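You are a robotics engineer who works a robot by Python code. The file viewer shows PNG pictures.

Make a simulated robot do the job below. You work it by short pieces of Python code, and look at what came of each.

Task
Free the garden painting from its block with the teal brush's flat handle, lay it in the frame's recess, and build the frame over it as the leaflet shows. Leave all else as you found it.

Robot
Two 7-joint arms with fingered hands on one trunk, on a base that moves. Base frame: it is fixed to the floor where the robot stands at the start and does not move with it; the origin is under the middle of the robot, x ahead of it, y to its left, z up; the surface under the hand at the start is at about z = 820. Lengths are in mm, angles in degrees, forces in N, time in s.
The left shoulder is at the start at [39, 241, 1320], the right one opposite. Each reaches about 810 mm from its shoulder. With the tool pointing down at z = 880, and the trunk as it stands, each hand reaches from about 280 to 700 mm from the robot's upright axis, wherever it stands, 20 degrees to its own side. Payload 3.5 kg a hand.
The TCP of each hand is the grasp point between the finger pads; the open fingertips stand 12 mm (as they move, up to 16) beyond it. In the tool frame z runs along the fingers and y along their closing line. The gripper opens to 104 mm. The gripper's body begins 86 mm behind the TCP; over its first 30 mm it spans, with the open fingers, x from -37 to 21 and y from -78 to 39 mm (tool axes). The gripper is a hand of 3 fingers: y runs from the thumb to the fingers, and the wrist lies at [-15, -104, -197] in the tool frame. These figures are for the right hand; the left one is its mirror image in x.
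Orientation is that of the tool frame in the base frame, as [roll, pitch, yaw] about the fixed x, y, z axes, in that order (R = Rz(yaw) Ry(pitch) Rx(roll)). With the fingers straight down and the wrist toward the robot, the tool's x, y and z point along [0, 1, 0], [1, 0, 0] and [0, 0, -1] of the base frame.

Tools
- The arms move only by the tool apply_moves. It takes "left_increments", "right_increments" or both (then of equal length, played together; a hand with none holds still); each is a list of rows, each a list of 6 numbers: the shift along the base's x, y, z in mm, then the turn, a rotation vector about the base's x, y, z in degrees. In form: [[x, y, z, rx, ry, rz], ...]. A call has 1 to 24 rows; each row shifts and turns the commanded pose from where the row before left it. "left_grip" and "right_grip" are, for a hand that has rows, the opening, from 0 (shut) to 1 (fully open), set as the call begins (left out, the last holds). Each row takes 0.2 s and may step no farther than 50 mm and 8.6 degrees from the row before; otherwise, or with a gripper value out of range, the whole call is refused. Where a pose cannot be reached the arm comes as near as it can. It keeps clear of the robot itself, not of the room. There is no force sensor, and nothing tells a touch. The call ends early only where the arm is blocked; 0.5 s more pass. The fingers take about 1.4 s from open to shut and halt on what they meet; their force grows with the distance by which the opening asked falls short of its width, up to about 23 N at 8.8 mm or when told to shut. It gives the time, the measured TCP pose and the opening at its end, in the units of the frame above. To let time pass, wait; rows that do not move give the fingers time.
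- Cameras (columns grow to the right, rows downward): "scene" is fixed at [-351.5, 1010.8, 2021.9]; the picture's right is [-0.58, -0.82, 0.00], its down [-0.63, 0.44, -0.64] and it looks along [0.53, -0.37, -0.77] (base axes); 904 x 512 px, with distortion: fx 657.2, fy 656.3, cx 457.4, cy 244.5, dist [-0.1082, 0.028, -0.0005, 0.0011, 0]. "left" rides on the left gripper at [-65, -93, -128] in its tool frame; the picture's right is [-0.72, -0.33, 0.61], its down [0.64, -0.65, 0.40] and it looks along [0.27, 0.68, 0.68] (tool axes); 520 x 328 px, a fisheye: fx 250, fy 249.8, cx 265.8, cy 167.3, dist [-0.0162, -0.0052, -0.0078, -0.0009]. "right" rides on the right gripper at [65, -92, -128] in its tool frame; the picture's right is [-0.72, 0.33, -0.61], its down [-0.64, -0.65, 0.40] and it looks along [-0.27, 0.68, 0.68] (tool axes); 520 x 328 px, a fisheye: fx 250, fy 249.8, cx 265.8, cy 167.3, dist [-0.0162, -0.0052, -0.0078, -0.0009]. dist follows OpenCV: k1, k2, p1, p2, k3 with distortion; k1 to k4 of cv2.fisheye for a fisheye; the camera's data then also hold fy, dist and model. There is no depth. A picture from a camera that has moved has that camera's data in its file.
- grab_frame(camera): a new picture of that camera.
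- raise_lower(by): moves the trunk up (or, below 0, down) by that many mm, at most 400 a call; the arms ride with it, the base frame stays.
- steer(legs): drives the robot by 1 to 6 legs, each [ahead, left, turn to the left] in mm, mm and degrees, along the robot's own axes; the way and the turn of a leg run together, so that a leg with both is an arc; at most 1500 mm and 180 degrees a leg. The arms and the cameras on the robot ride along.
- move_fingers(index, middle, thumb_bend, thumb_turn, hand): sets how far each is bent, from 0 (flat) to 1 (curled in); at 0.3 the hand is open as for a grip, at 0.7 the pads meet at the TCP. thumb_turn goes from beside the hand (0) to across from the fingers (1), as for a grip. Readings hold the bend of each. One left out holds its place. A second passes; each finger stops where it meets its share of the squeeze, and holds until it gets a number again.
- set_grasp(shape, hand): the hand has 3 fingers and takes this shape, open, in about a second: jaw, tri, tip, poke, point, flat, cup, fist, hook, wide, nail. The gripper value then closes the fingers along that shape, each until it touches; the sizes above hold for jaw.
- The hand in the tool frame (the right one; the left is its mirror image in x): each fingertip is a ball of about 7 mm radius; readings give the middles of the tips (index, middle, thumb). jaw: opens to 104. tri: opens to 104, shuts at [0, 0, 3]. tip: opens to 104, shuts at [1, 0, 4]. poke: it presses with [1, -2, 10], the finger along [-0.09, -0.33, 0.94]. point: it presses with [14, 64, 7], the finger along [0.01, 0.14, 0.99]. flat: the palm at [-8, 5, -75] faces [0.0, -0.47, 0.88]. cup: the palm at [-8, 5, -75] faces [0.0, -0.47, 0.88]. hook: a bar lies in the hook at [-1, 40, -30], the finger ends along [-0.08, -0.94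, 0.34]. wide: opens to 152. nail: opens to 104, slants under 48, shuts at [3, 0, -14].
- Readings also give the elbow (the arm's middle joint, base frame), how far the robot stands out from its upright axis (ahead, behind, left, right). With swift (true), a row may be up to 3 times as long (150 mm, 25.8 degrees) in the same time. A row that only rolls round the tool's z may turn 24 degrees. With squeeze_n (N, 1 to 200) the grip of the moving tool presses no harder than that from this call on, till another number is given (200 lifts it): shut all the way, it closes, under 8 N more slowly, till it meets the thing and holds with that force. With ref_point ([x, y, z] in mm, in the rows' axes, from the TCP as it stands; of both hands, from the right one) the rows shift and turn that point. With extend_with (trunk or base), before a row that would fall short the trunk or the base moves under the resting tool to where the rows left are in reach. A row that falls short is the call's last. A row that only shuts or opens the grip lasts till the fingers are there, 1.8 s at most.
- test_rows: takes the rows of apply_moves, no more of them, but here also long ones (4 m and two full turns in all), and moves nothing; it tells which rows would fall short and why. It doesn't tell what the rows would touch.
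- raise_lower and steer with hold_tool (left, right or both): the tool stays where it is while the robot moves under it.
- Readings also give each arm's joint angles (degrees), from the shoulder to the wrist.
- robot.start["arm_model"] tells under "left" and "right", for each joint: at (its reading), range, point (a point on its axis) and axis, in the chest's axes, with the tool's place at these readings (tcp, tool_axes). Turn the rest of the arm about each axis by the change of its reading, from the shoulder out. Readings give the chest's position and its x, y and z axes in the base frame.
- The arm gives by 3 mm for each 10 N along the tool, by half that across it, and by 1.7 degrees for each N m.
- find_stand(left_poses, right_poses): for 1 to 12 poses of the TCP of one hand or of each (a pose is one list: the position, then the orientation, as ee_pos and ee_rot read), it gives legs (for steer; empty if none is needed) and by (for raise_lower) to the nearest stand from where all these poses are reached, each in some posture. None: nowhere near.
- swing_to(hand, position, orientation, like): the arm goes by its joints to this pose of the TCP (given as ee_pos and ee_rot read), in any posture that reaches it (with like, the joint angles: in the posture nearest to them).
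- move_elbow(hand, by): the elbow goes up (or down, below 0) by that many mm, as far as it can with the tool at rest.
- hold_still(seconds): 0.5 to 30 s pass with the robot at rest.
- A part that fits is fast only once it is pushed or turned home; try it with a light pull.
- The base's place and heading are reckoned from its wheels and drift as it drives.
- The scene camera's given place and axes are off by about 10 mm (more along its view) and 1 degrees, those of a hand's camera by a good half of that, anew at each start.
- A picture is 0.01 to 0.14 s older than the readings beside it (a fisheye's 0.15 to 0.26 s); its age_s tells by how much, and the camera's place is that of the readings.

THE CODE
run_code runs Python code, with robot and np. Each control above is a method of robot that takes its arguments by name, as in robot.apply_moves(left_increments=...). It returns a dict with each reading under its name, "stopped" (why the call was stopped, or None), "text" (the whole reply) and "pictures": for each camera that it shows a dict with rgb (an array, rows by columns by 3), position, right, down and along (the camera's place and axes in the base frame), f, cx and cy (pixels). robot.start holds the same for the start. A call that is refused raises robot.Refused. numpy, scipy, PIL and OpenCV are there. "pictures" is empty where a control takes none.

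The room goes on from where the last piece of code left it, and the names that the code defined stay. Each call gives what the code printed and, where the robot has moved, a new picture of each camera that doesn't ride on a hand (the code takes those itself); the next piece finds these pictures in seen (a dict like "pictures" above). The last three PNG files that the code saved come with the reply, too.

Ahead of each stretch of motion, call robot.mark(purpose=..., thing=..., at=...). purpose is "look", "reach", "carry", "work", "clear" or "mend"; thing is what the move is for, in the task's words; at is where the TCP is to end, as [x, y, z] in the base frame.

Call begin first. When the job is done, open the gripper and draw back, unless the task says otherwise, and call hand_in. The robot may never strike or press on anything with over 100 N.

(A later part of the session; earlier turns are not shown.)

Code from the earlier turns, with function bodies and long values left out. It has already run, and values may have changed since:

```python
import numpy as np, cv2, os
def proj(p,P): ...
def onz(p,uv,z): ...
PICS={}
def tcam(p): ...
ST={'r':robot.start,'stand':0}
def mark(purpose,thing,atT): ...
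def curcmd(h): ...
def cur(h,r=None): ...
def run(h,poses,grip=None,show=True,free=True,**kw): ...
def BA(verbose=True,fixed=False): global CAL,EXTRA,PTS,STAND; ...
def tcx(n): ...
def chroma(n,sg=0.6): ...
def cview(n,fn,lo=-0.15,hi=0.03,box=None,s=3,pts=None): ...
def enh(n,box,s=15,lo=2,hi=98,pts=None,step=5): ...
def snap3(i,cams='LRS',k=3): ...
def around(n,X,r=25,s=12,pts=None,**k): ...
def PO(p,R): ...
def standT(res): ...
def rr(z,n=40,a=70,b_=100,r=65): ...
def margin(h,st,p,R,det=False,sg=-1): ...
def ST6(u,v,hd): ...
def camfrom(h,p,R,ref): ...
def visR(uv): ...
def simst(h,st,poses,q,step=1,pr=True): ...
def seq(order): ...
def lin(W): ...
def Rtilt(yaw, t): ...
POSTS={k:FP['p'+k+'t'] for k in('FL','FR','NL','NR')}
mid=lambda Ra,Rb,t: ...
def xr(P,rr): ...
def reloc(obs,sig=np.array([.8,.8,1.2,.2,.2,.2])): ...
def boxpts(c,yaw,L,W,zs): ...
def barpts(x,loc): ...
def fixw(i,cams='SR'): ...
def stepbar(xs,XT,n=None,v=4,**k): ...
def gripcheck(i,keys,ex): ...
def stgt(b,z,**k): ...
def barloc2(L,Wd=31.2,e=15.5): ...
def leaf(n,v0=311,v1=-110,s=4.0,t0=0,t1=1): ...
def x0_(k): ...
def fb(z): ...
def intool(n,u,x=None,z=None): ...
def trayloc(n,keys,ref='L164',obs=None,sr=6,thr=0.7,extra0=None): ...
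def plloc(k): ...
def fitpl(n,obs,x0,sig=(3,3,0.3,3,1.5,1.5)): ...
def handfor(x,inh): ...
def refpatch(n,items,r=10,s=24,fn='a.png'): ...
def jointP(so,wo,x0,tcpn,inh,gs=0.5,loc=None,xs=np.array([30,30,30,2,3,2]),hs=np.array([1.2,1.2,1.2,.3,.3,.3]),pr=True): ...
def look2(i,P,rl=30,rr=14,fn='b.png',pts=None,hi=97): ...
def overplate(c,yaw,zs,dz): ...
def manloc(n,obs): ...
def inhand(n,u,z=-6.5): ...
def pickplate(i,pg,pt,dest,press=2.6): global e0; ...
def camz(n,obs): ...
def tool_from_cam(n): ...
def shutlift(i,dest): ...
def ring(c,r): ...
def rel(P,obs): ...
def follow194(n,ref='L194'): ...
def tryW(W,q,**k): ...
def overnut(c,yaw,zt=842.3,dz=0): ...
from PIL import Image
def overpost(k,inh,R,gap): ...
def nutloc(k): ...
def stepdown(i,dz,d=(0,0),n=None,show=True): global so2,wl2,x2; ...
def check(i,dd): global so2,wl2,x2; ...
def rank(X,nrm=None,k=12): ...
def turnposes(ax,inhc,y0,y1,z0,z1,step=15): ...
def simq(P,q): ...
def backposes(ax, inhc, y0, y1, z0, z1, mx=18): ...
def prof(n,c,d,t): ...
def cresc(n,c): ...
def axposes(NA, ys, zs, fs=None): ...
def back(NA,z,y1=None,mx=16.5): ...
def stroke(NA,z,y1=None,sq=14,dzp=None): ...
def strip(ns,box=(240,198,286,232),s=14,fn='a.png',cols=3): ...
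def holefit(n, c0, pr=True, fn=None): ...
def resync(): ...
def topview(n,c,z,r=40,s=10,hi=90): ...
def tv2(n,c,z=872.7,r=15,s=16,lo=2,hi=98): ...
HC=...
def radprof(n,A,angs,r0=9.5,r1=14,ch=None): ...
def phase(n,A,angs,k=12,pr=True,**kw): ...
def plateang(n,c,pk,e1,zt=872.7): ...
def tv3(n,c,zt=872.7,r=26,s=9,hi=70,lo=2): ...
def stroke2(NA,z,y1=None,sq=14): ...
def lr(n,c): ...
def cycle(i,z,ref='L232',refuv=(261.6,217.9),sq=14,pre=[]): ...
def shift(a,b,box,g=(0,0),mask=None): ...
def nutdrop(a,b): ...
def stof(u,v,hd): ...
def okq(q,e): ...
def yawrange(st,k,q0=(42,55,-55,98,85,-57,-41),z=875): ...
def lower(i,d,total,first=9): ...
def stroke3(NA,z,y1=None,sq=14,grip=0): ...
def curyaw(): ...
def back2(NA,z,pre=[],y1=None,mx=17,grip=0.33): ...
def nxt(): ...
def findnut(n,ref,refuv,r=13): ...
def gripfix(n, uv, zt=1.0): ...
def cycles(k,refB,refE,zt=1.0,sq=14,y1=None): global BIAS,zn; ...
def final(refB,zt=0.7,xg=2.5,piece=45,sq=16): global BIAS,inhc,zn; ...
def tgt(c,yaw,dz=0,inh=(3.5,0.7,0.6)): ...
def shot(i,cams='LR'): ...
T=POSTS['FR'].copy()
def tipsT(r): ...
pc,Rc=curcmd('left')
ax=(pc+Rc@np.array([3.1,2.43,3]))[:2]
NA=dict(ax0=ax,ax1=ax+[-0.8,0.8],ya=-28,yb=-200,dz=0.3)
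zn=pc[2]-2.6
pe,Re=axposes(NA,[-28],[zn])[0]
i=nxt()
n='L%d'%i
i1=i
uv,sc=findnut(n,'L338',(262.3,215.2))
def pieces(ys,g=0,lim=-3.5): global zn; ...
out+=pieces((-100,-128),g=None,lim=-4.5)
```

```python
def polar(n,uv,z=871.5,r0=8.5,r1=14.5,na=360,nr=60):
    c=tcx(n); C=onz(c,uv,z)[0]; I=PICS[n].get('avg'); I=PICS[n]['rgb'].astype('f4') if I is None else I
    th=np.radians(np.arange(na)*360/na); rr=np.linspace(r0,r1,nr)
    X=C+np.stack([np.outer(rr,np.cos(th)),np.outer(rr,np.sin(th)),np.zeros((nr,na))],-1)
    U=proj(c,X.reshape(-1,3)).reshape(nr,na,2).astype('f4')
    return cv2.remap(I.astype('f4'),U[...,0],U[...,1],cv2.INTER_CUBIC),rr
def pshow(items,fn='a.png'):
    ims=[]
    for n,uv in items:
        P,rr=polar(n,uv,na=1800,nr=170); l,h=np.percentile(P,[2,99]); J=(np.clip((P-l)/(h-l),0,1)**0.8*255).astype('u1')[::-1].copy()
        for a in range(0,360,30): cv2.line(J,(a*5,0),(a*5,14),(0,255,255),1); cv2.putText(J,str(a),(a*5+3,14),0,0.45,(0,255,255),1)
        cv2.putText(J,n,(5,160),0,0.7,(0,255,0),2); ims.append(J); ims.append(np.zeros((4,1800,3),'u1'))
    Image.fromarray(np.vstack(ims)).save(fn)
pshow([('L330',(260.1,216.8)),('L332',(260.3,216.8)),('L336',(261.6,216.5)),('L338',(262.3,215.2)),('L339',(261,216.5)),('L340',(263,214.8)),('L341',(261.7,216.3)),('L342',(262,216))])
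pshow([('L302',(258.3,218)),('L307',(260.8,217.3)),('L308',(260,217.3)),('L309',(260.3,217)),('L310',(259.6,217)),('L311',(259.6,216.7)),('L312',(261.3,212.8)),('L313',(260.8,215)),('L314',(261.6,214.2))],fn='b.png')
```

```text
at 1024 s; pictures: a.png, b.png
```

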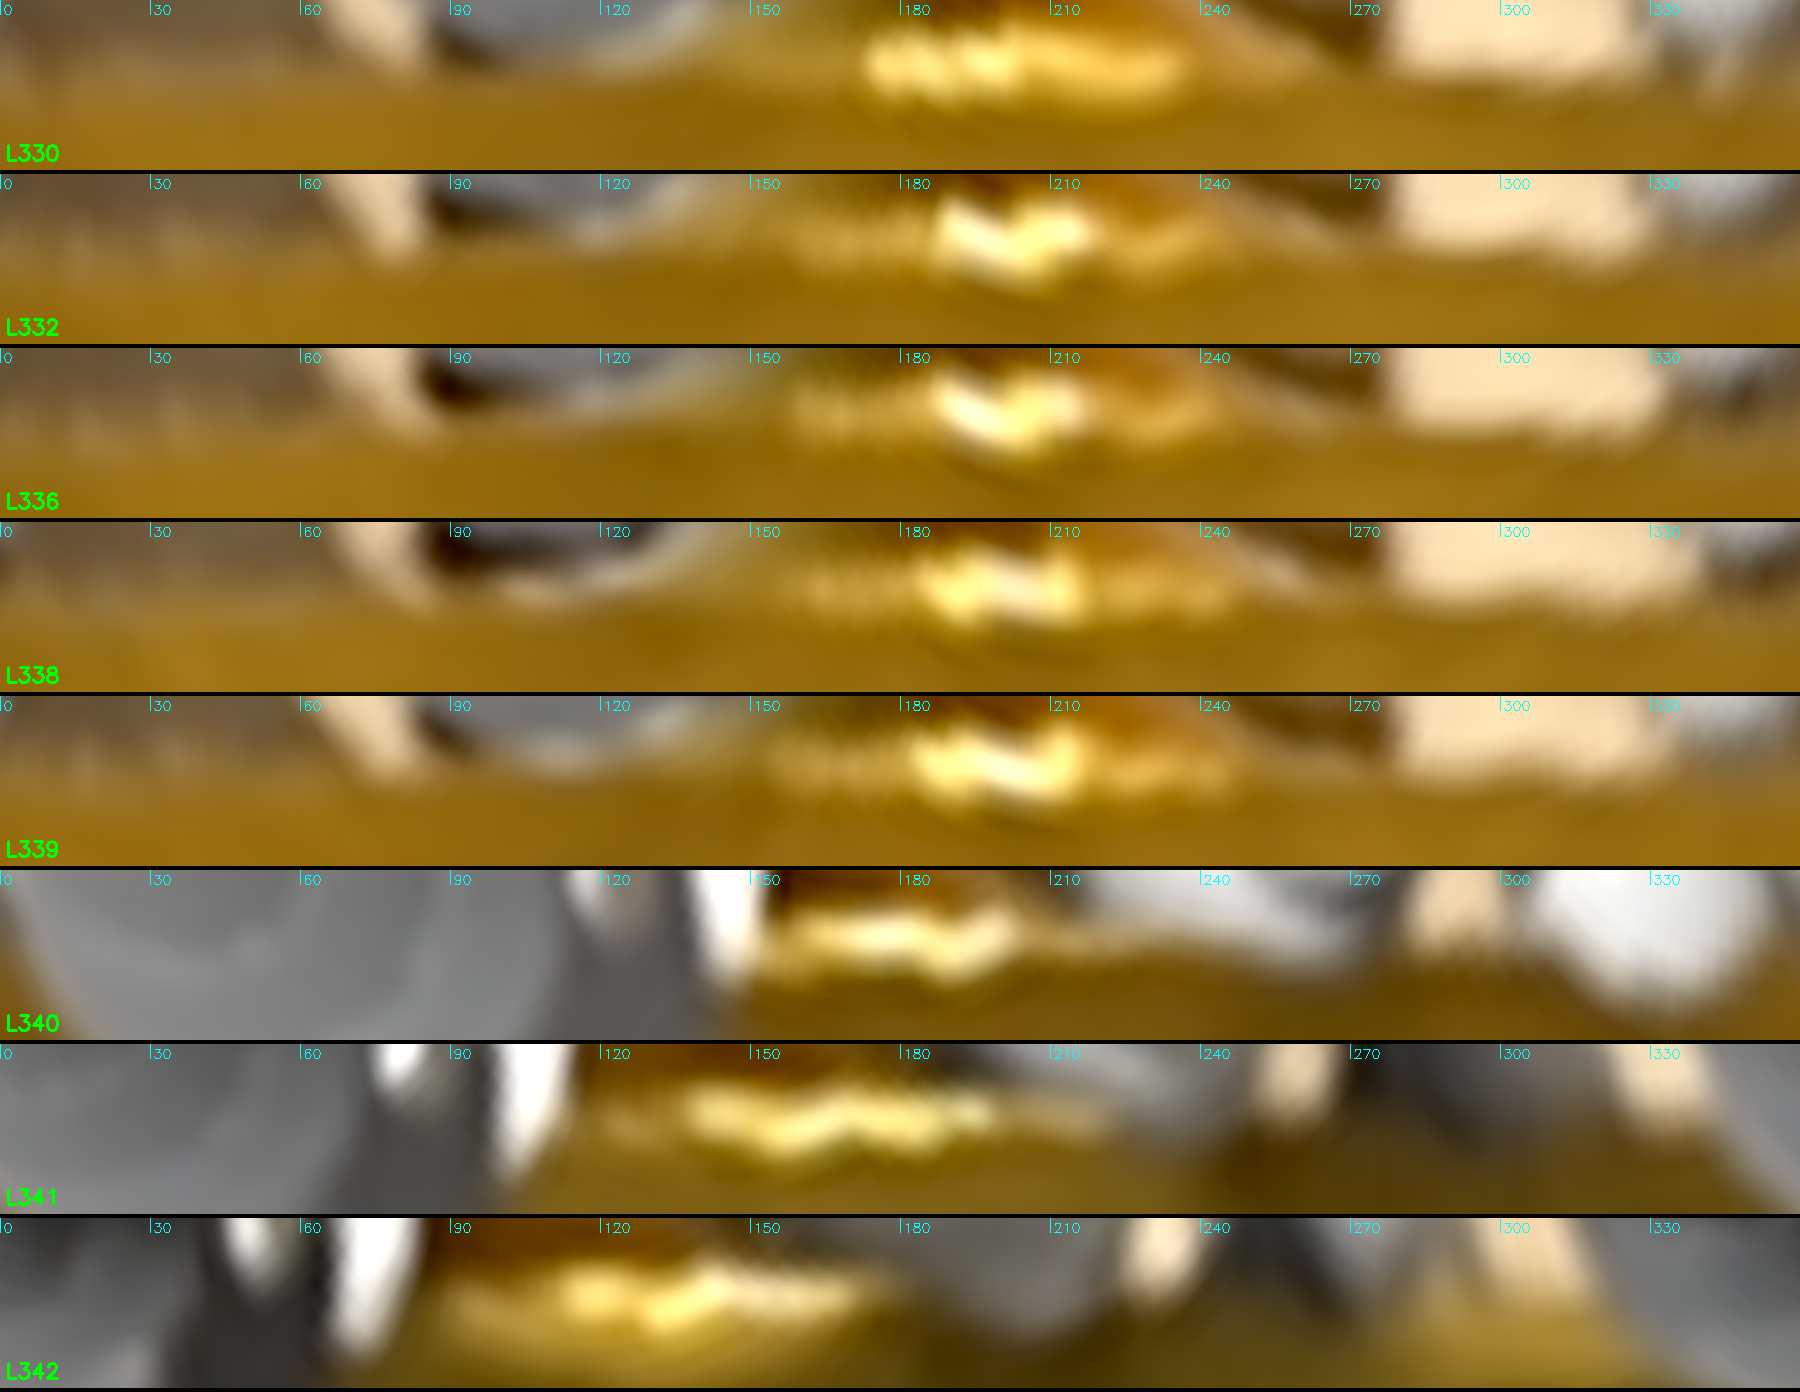

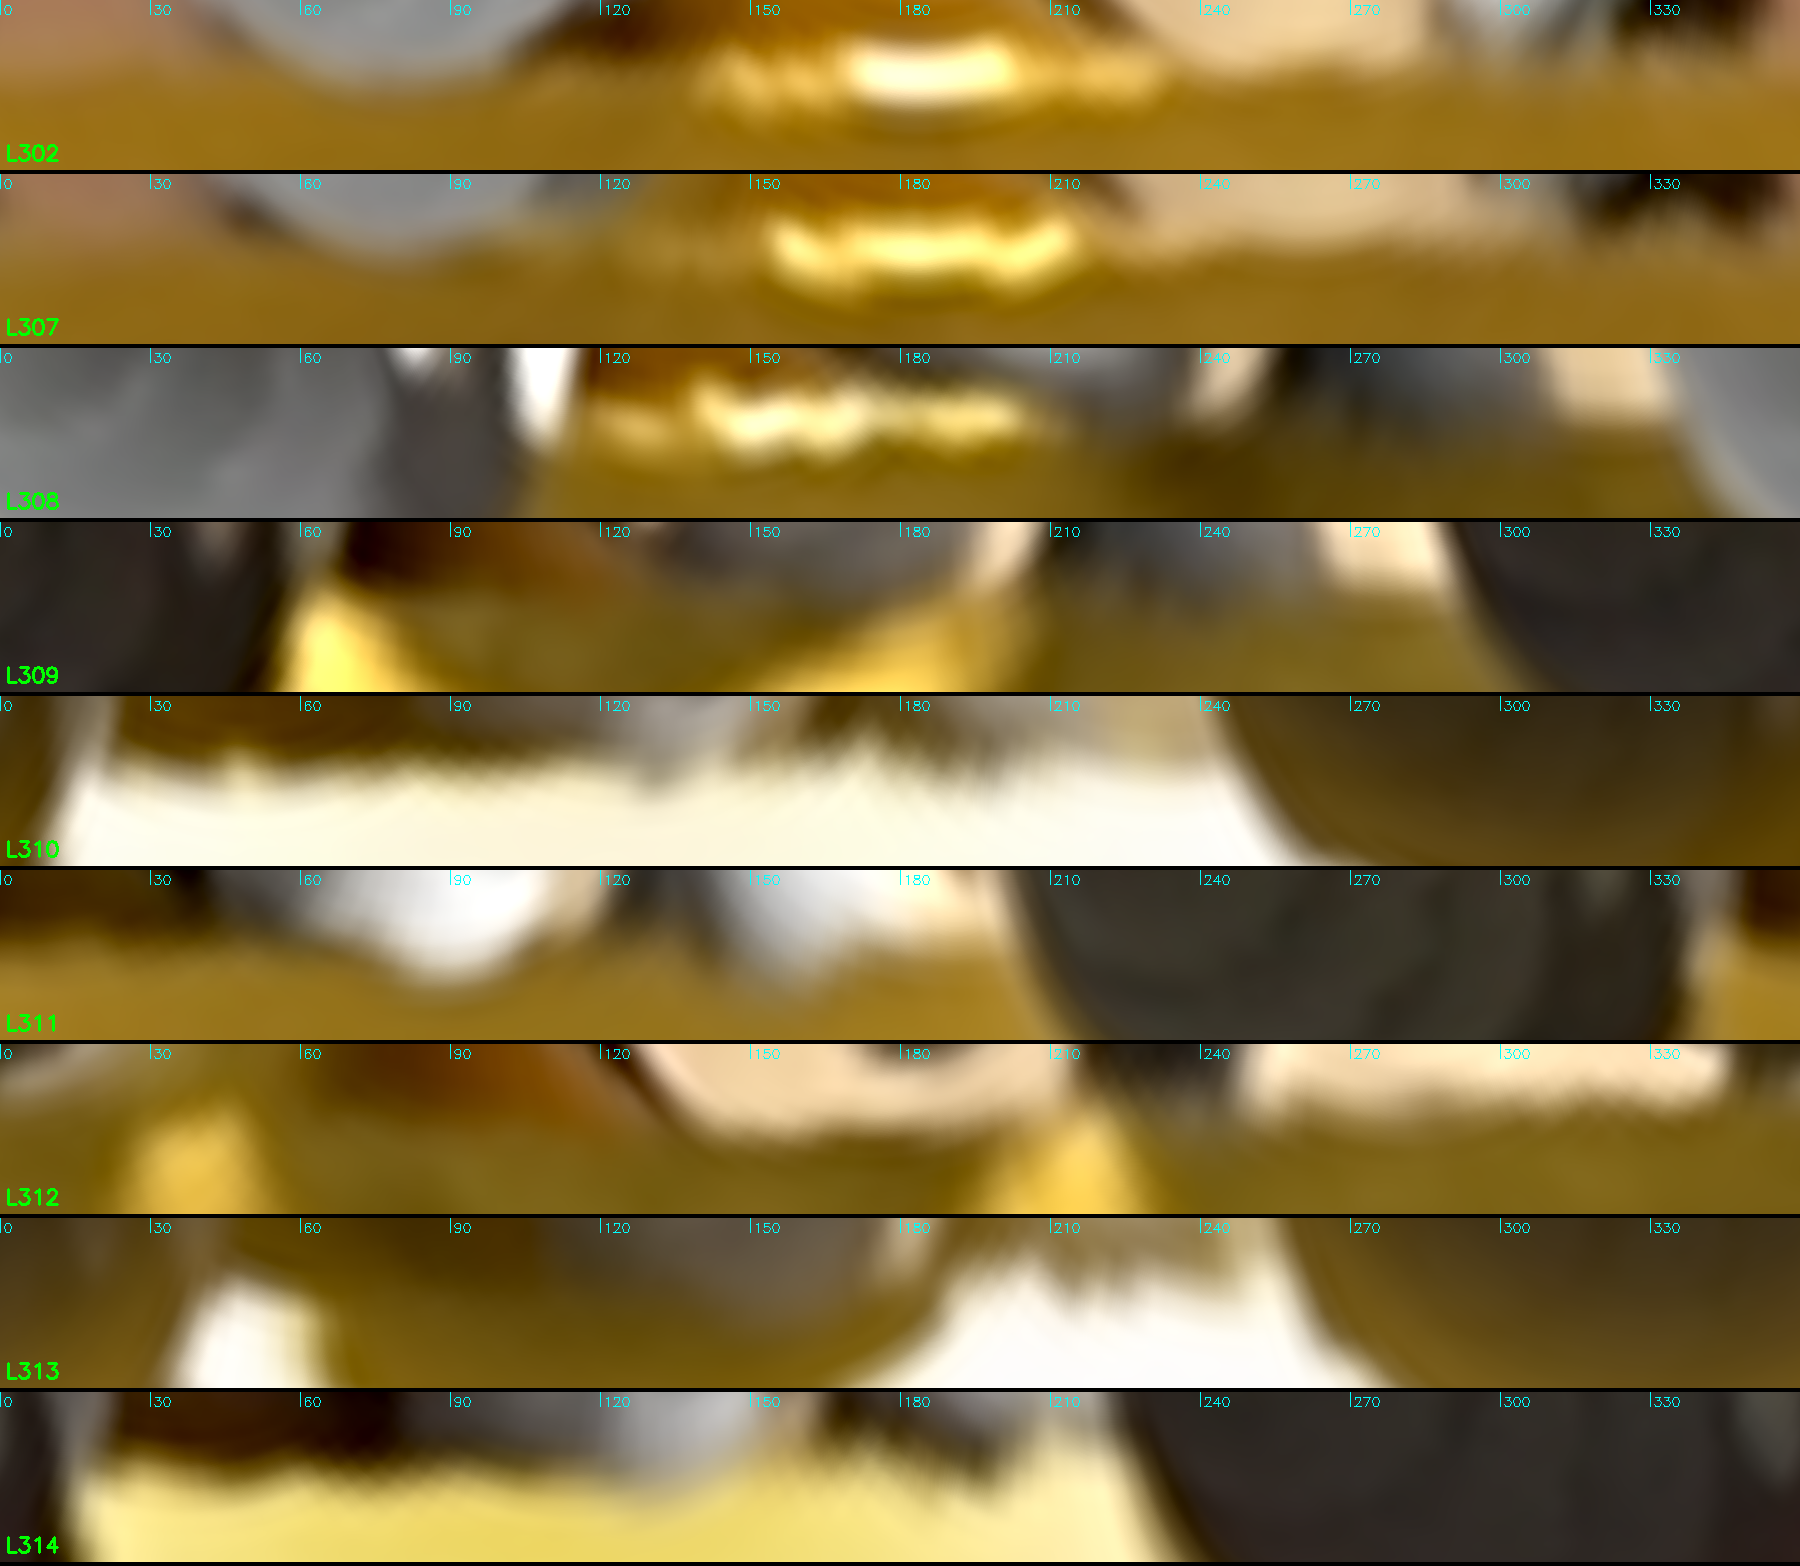

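```python
names=[k for k in PICS if k[0]=='L' and k[1:].isdigit() and 262<=int(k[1:])<=272]; print(names,{k:HC.get(k) for k in names})
def yawof(n):
    c=tcam(n); return None
strip(names,box=(236,196,296,240),s=8,fn='a.png',cols=4)
names2=[k for k in PICS if k[0]=='L' and k[1:].isdigit() and 228<=int(k[1:])<=243]; print(names2)
strip(names2,box=(236,196,296,240),s=8,fn='b.png',cols=4)
```

```text
['L262', 'L263', 'L264', 'L265', 'L266', 'L267', 'L268', 'L269', 'L271', 'L272'] {'L262': (259.75, 218.5), 'L263': (259.25, 219.5), 'L264': (258.25, 218.75), 'L265': (257.25, 219.25), 'L266': (259.0, 217.75), 'L267': None, 'L268': None, 'L269': None, 'L271': None, 'L272': None}
['L228', 'L229', 'L230', 'L231', 'L232', 'L233', 'L234', 'L235', 'L236', 'L237', 'L238', 'L239', 'L240', 'L241', 'L242', 'L243']
at 1024 s; pictures: a.png, b.png
```

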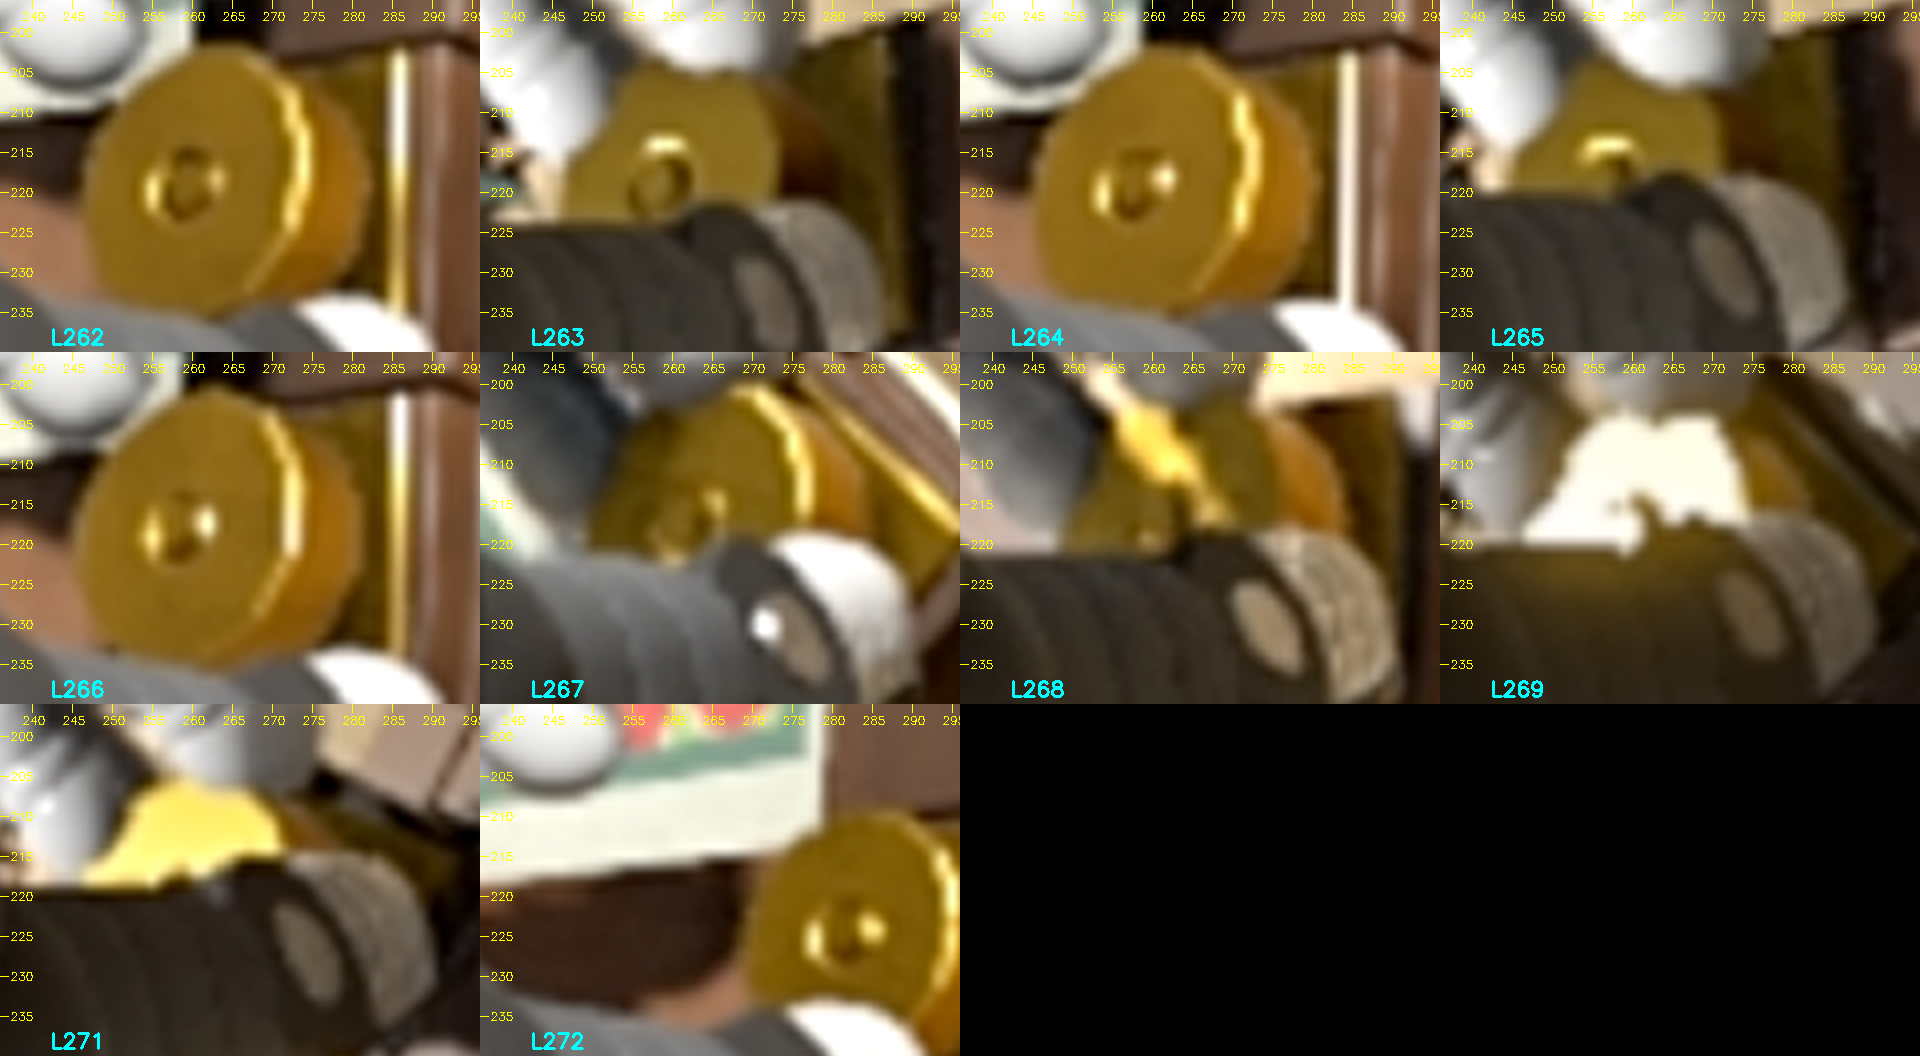

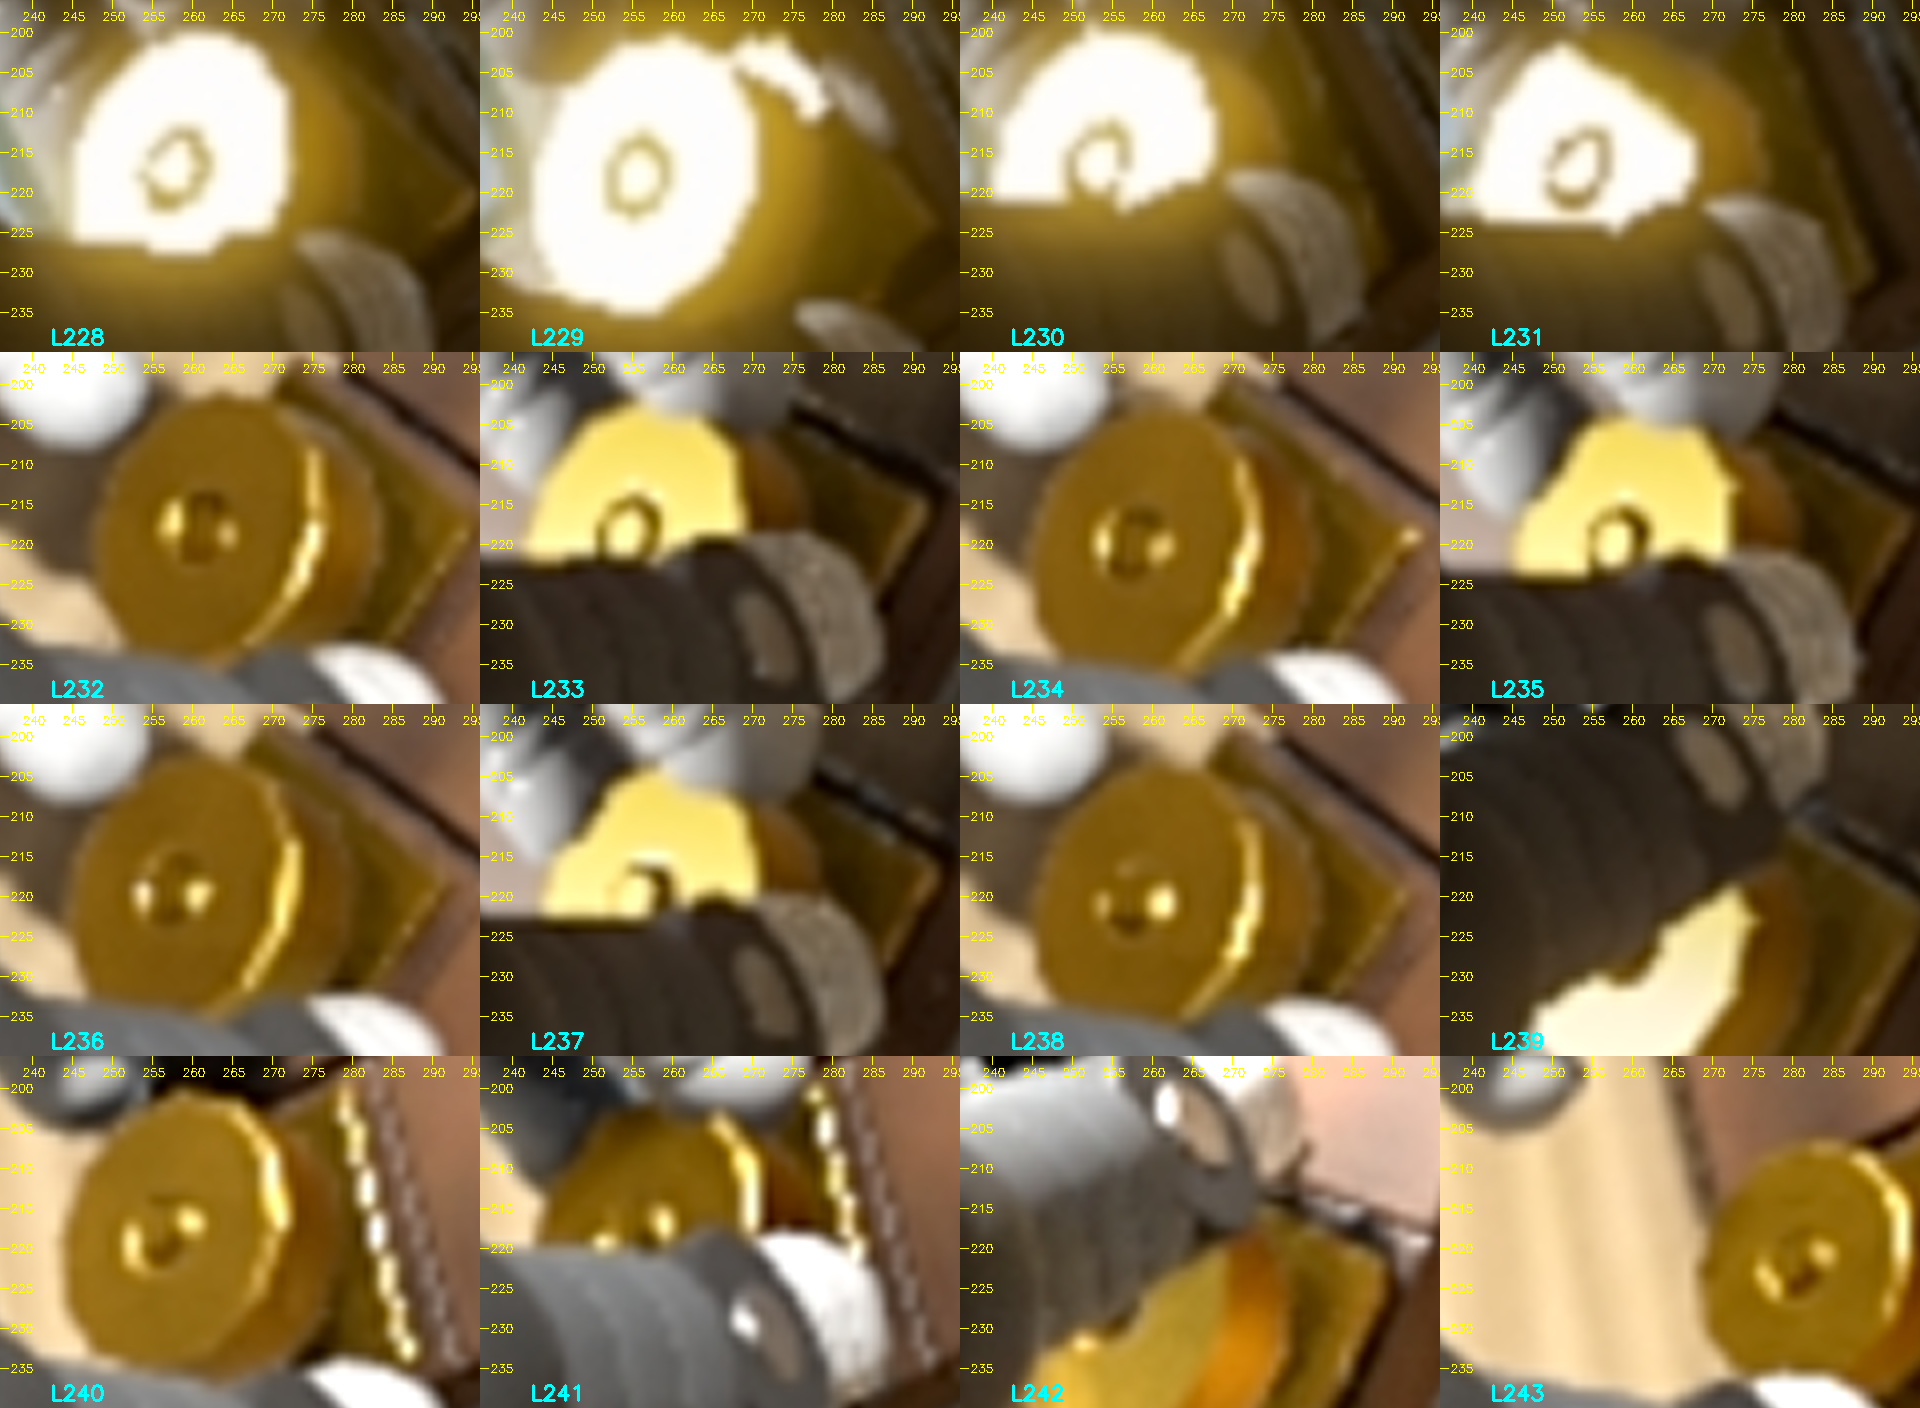

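```python
inhc=np.array([3.0,0.2,0])
o3=pieces((-164,-200),g=None,lim=-4.5)
strip(['L%d'%k for k in out[-1:]+o3],box=(236,196,296,240),s=11,fn='a.png',cols=3)
```

```text
left t 1025.4 [530.7 103.5 871.3] z [-0.002 -0.004 -1.   ] y [-0.959 -0.284  0.003] w 14.7 elb [ 600.  392. 1130.] q [67, 40, -73, 66, 108, -72, -85]
   err [-0.9 -1.8 -0.7] [-0.24  0.12  0.49]
    -164 [[-6.1, 11.5, 4.3], [11.8, 11.9, 3.0], [-3.7, -16.8, 2.5]] 14.7
left t 1027.2 [533.3 108.5 871. ] z [-0.007  0.002 -1.   ] y [-0.938  0.345  0.008] w 11.3 elb [ 550.  313. 1140.] q [74, 24, -78, 40, 107, -96, -123]
   err [-0.   3.3 -1. ] [ 0.13  0.42 -0.2 ]
    -200 [[-5.6, 7.4, 2.6], [10.6, 13.7, 4.1], [-5.0, -13.7, 2.6]] 11.3
GIVES
at 1027 s; pictures: scene, a.png
```

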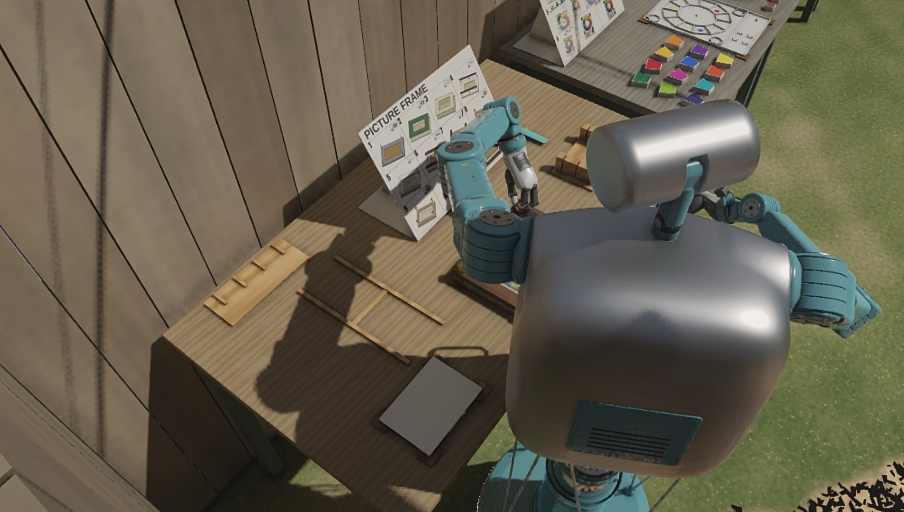

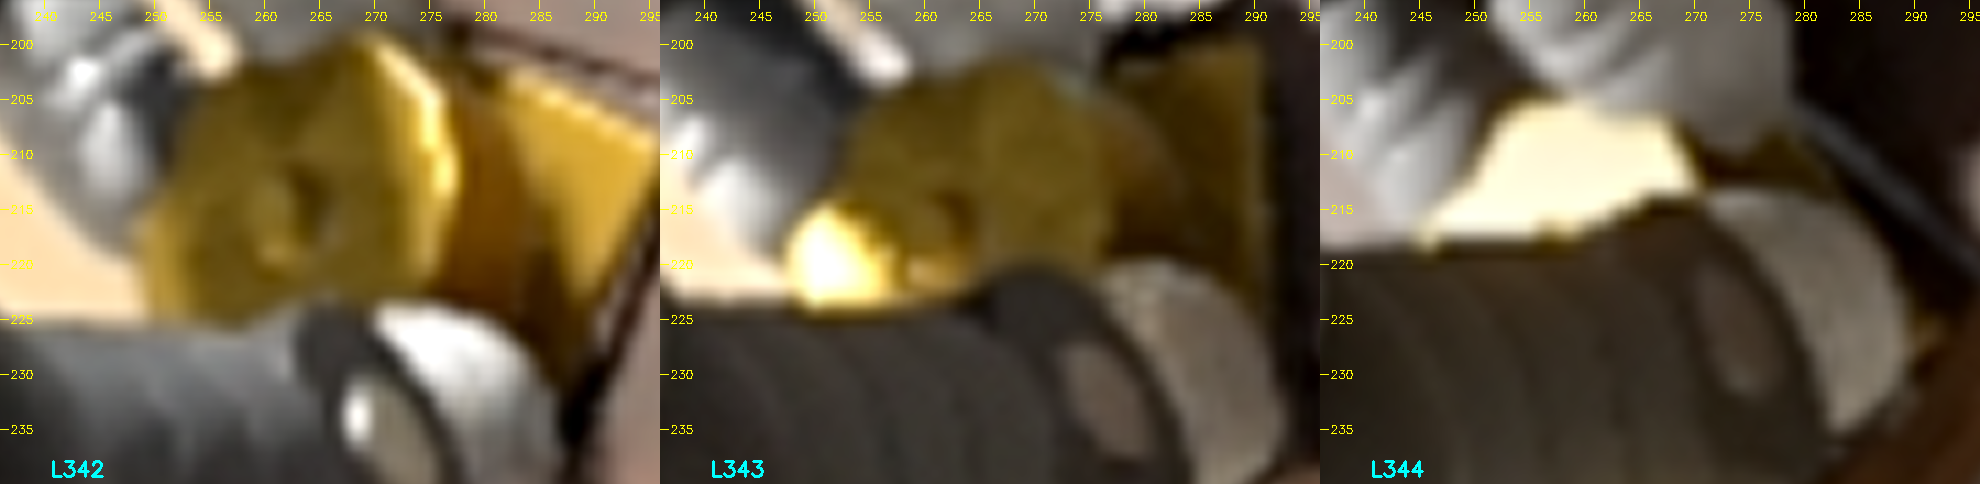

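```python
inhc=np.array([2.8,0.2,0])
back2(NA,zn+0.6,pre=[np.array([0,1.0,0.3]),np.array([0,1.0,0.8])],y1=-40); zn+=0.6
i=nxt(); shot(i); n='L%d'%i; i1=i
uv,sc=findnut(n,'L339',(261,216.5)); print(uv,sc,[inhand(n,uv,z).round(1) for z in (0,0.5,1,2)],cur('left')[0])
strip(['L339',n],box=(236,196,296,240),s=14,fn='a.png',cols=2)
pshow([('L339',(261,216.5)),('L342',(262,216)),(n,uv)],fn='b.png')
```

```text
left t 1031.3 [531.9  99.2 872. ] z [-0.004  0.001 -1.   ] y [ 0.769 -0.639 -0.004] w 33.4 elb [ 584.  430. 1071.] q [49, 40, -62, 106, 19, -87, 81]
   err [ 0.9 -0.6 -0.3] [0.07 0.26 0.28]
dev [ 0.6  -0.64 -0.21] [[-6.1, 24.3, 4.0], [11.2, 24.8, 4.0], [0.0, -24.7, 2.8]] 33.4
(261.0, 215.75) 0.7978045344352722 [array([ 2.1, -0.2, -0. ]), array([2.3, 0.2, 0.5]), array([2.6, 0.5, 1. ]), array([3.2, 1.3, 2. ])] [531.51885053  99.11577239 872.11499595]
at 1032 s; pictures: scene, a.png, b.png
```

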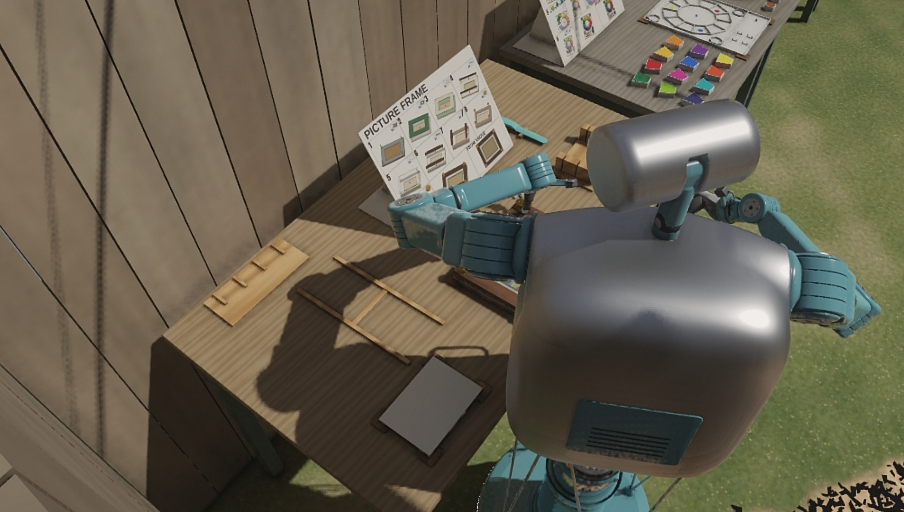

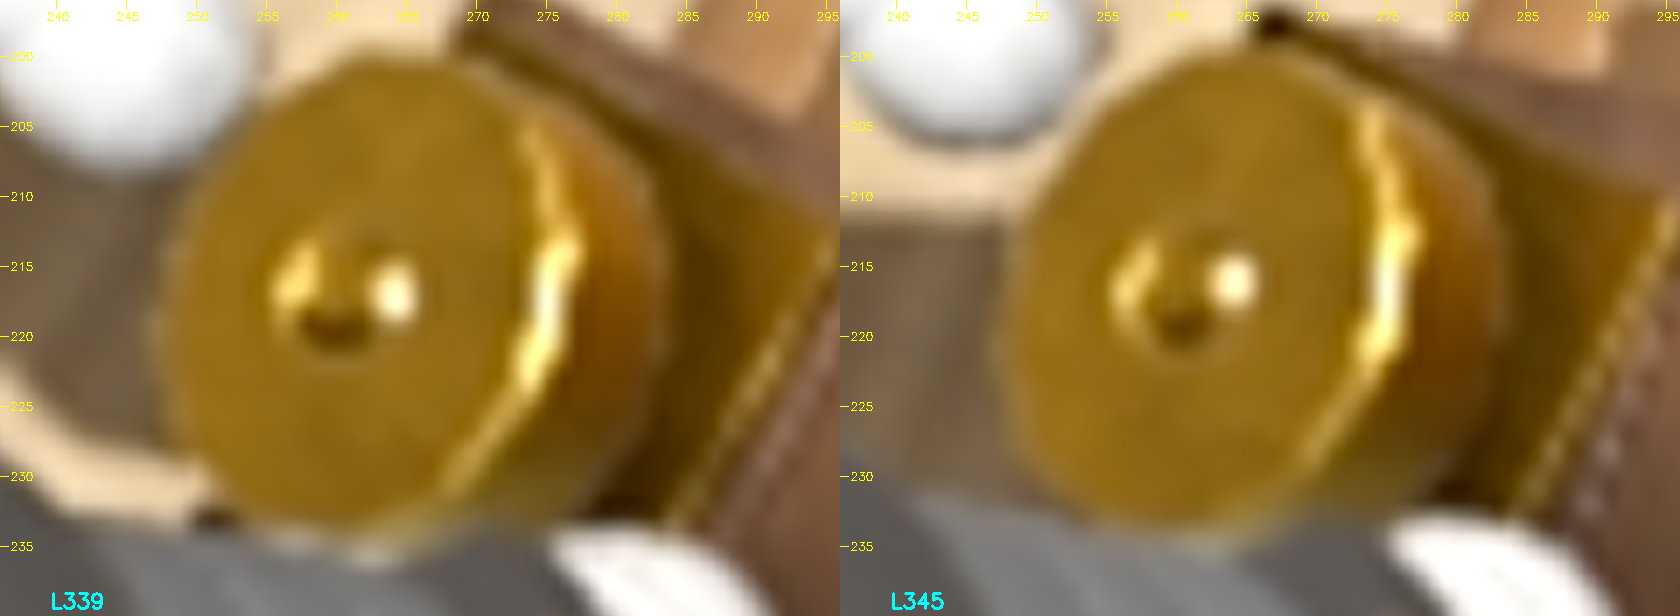

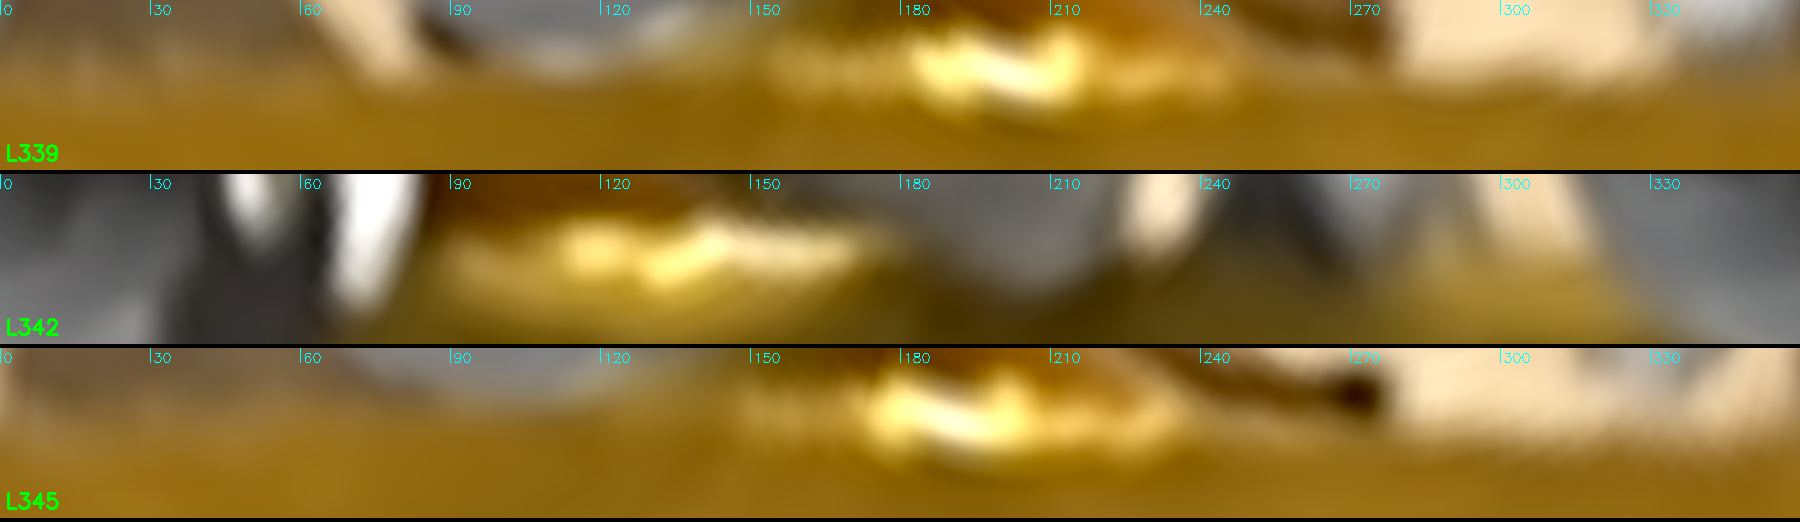

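```python
def rect(n,C,z=858,half=24,s=20):
    g=np.arange(-half*s,half*s)/s; U,V=np.meshgrid(C[0]-g,C[1]-g,indexing='ij')
    X=np.stack([U,V,np.full_like(U,z)],-1); uv=proj(tcx(n),X.reshape(-1,3)).reshape(*U.shape,2).astype('f4')
    I=PICS[n].get('avg'); I=PICS[n]['rgb'].astype('f4') if I is None else I
    J=cv2.remap(I.astype('f4'),uv[...,0],uv[...,1],cv2.INTER_CUBIC); l,h=np.percentile(J,[1,93]); J=(np.clip((J-l)/(h-l),0,1)**0.75*255).astype('u1')
    cv2.putText(J,n,(5,25),0,0.8,(0,255,255),2); return J
Image.fromarray(np.vstack([np.hstack([rect('L339',T),rect('L345',T)]),np.hstack([rect('L343',T),rect('R345',T)])])).save('a.png')
```

```text
at 1032 s; pictures: a.png
```

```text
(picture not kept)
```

```python
ims=[rect(k,T,s=13) for k in ('L339','L340','L341','L342','L343','L344')]
Image.fromarray(np.vstack([np.hstack(ims[:3]),np.hstack(ims[3:])])).save('a.png')
TN=POSTS['NR']; ims=[rect(k,TN,s=13) for k in ('L307','L309','L311','L312','L314','R315')]
Image.fromarray(np.vstack([np.hstack(ims[:3]),np.hstack(ims[3:])])).save('b.png')
ims=[rect('L266',POSTS['NL'],s=13),rect('L272',POSTS['NL'],s=13),rect('L243',POSTS['FL'],s=13)]
Image.fromarray(np.hstack(ims)).save('c.png')
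```

```text
at 1032 s; pictures: a.png, b.png, c.png
```

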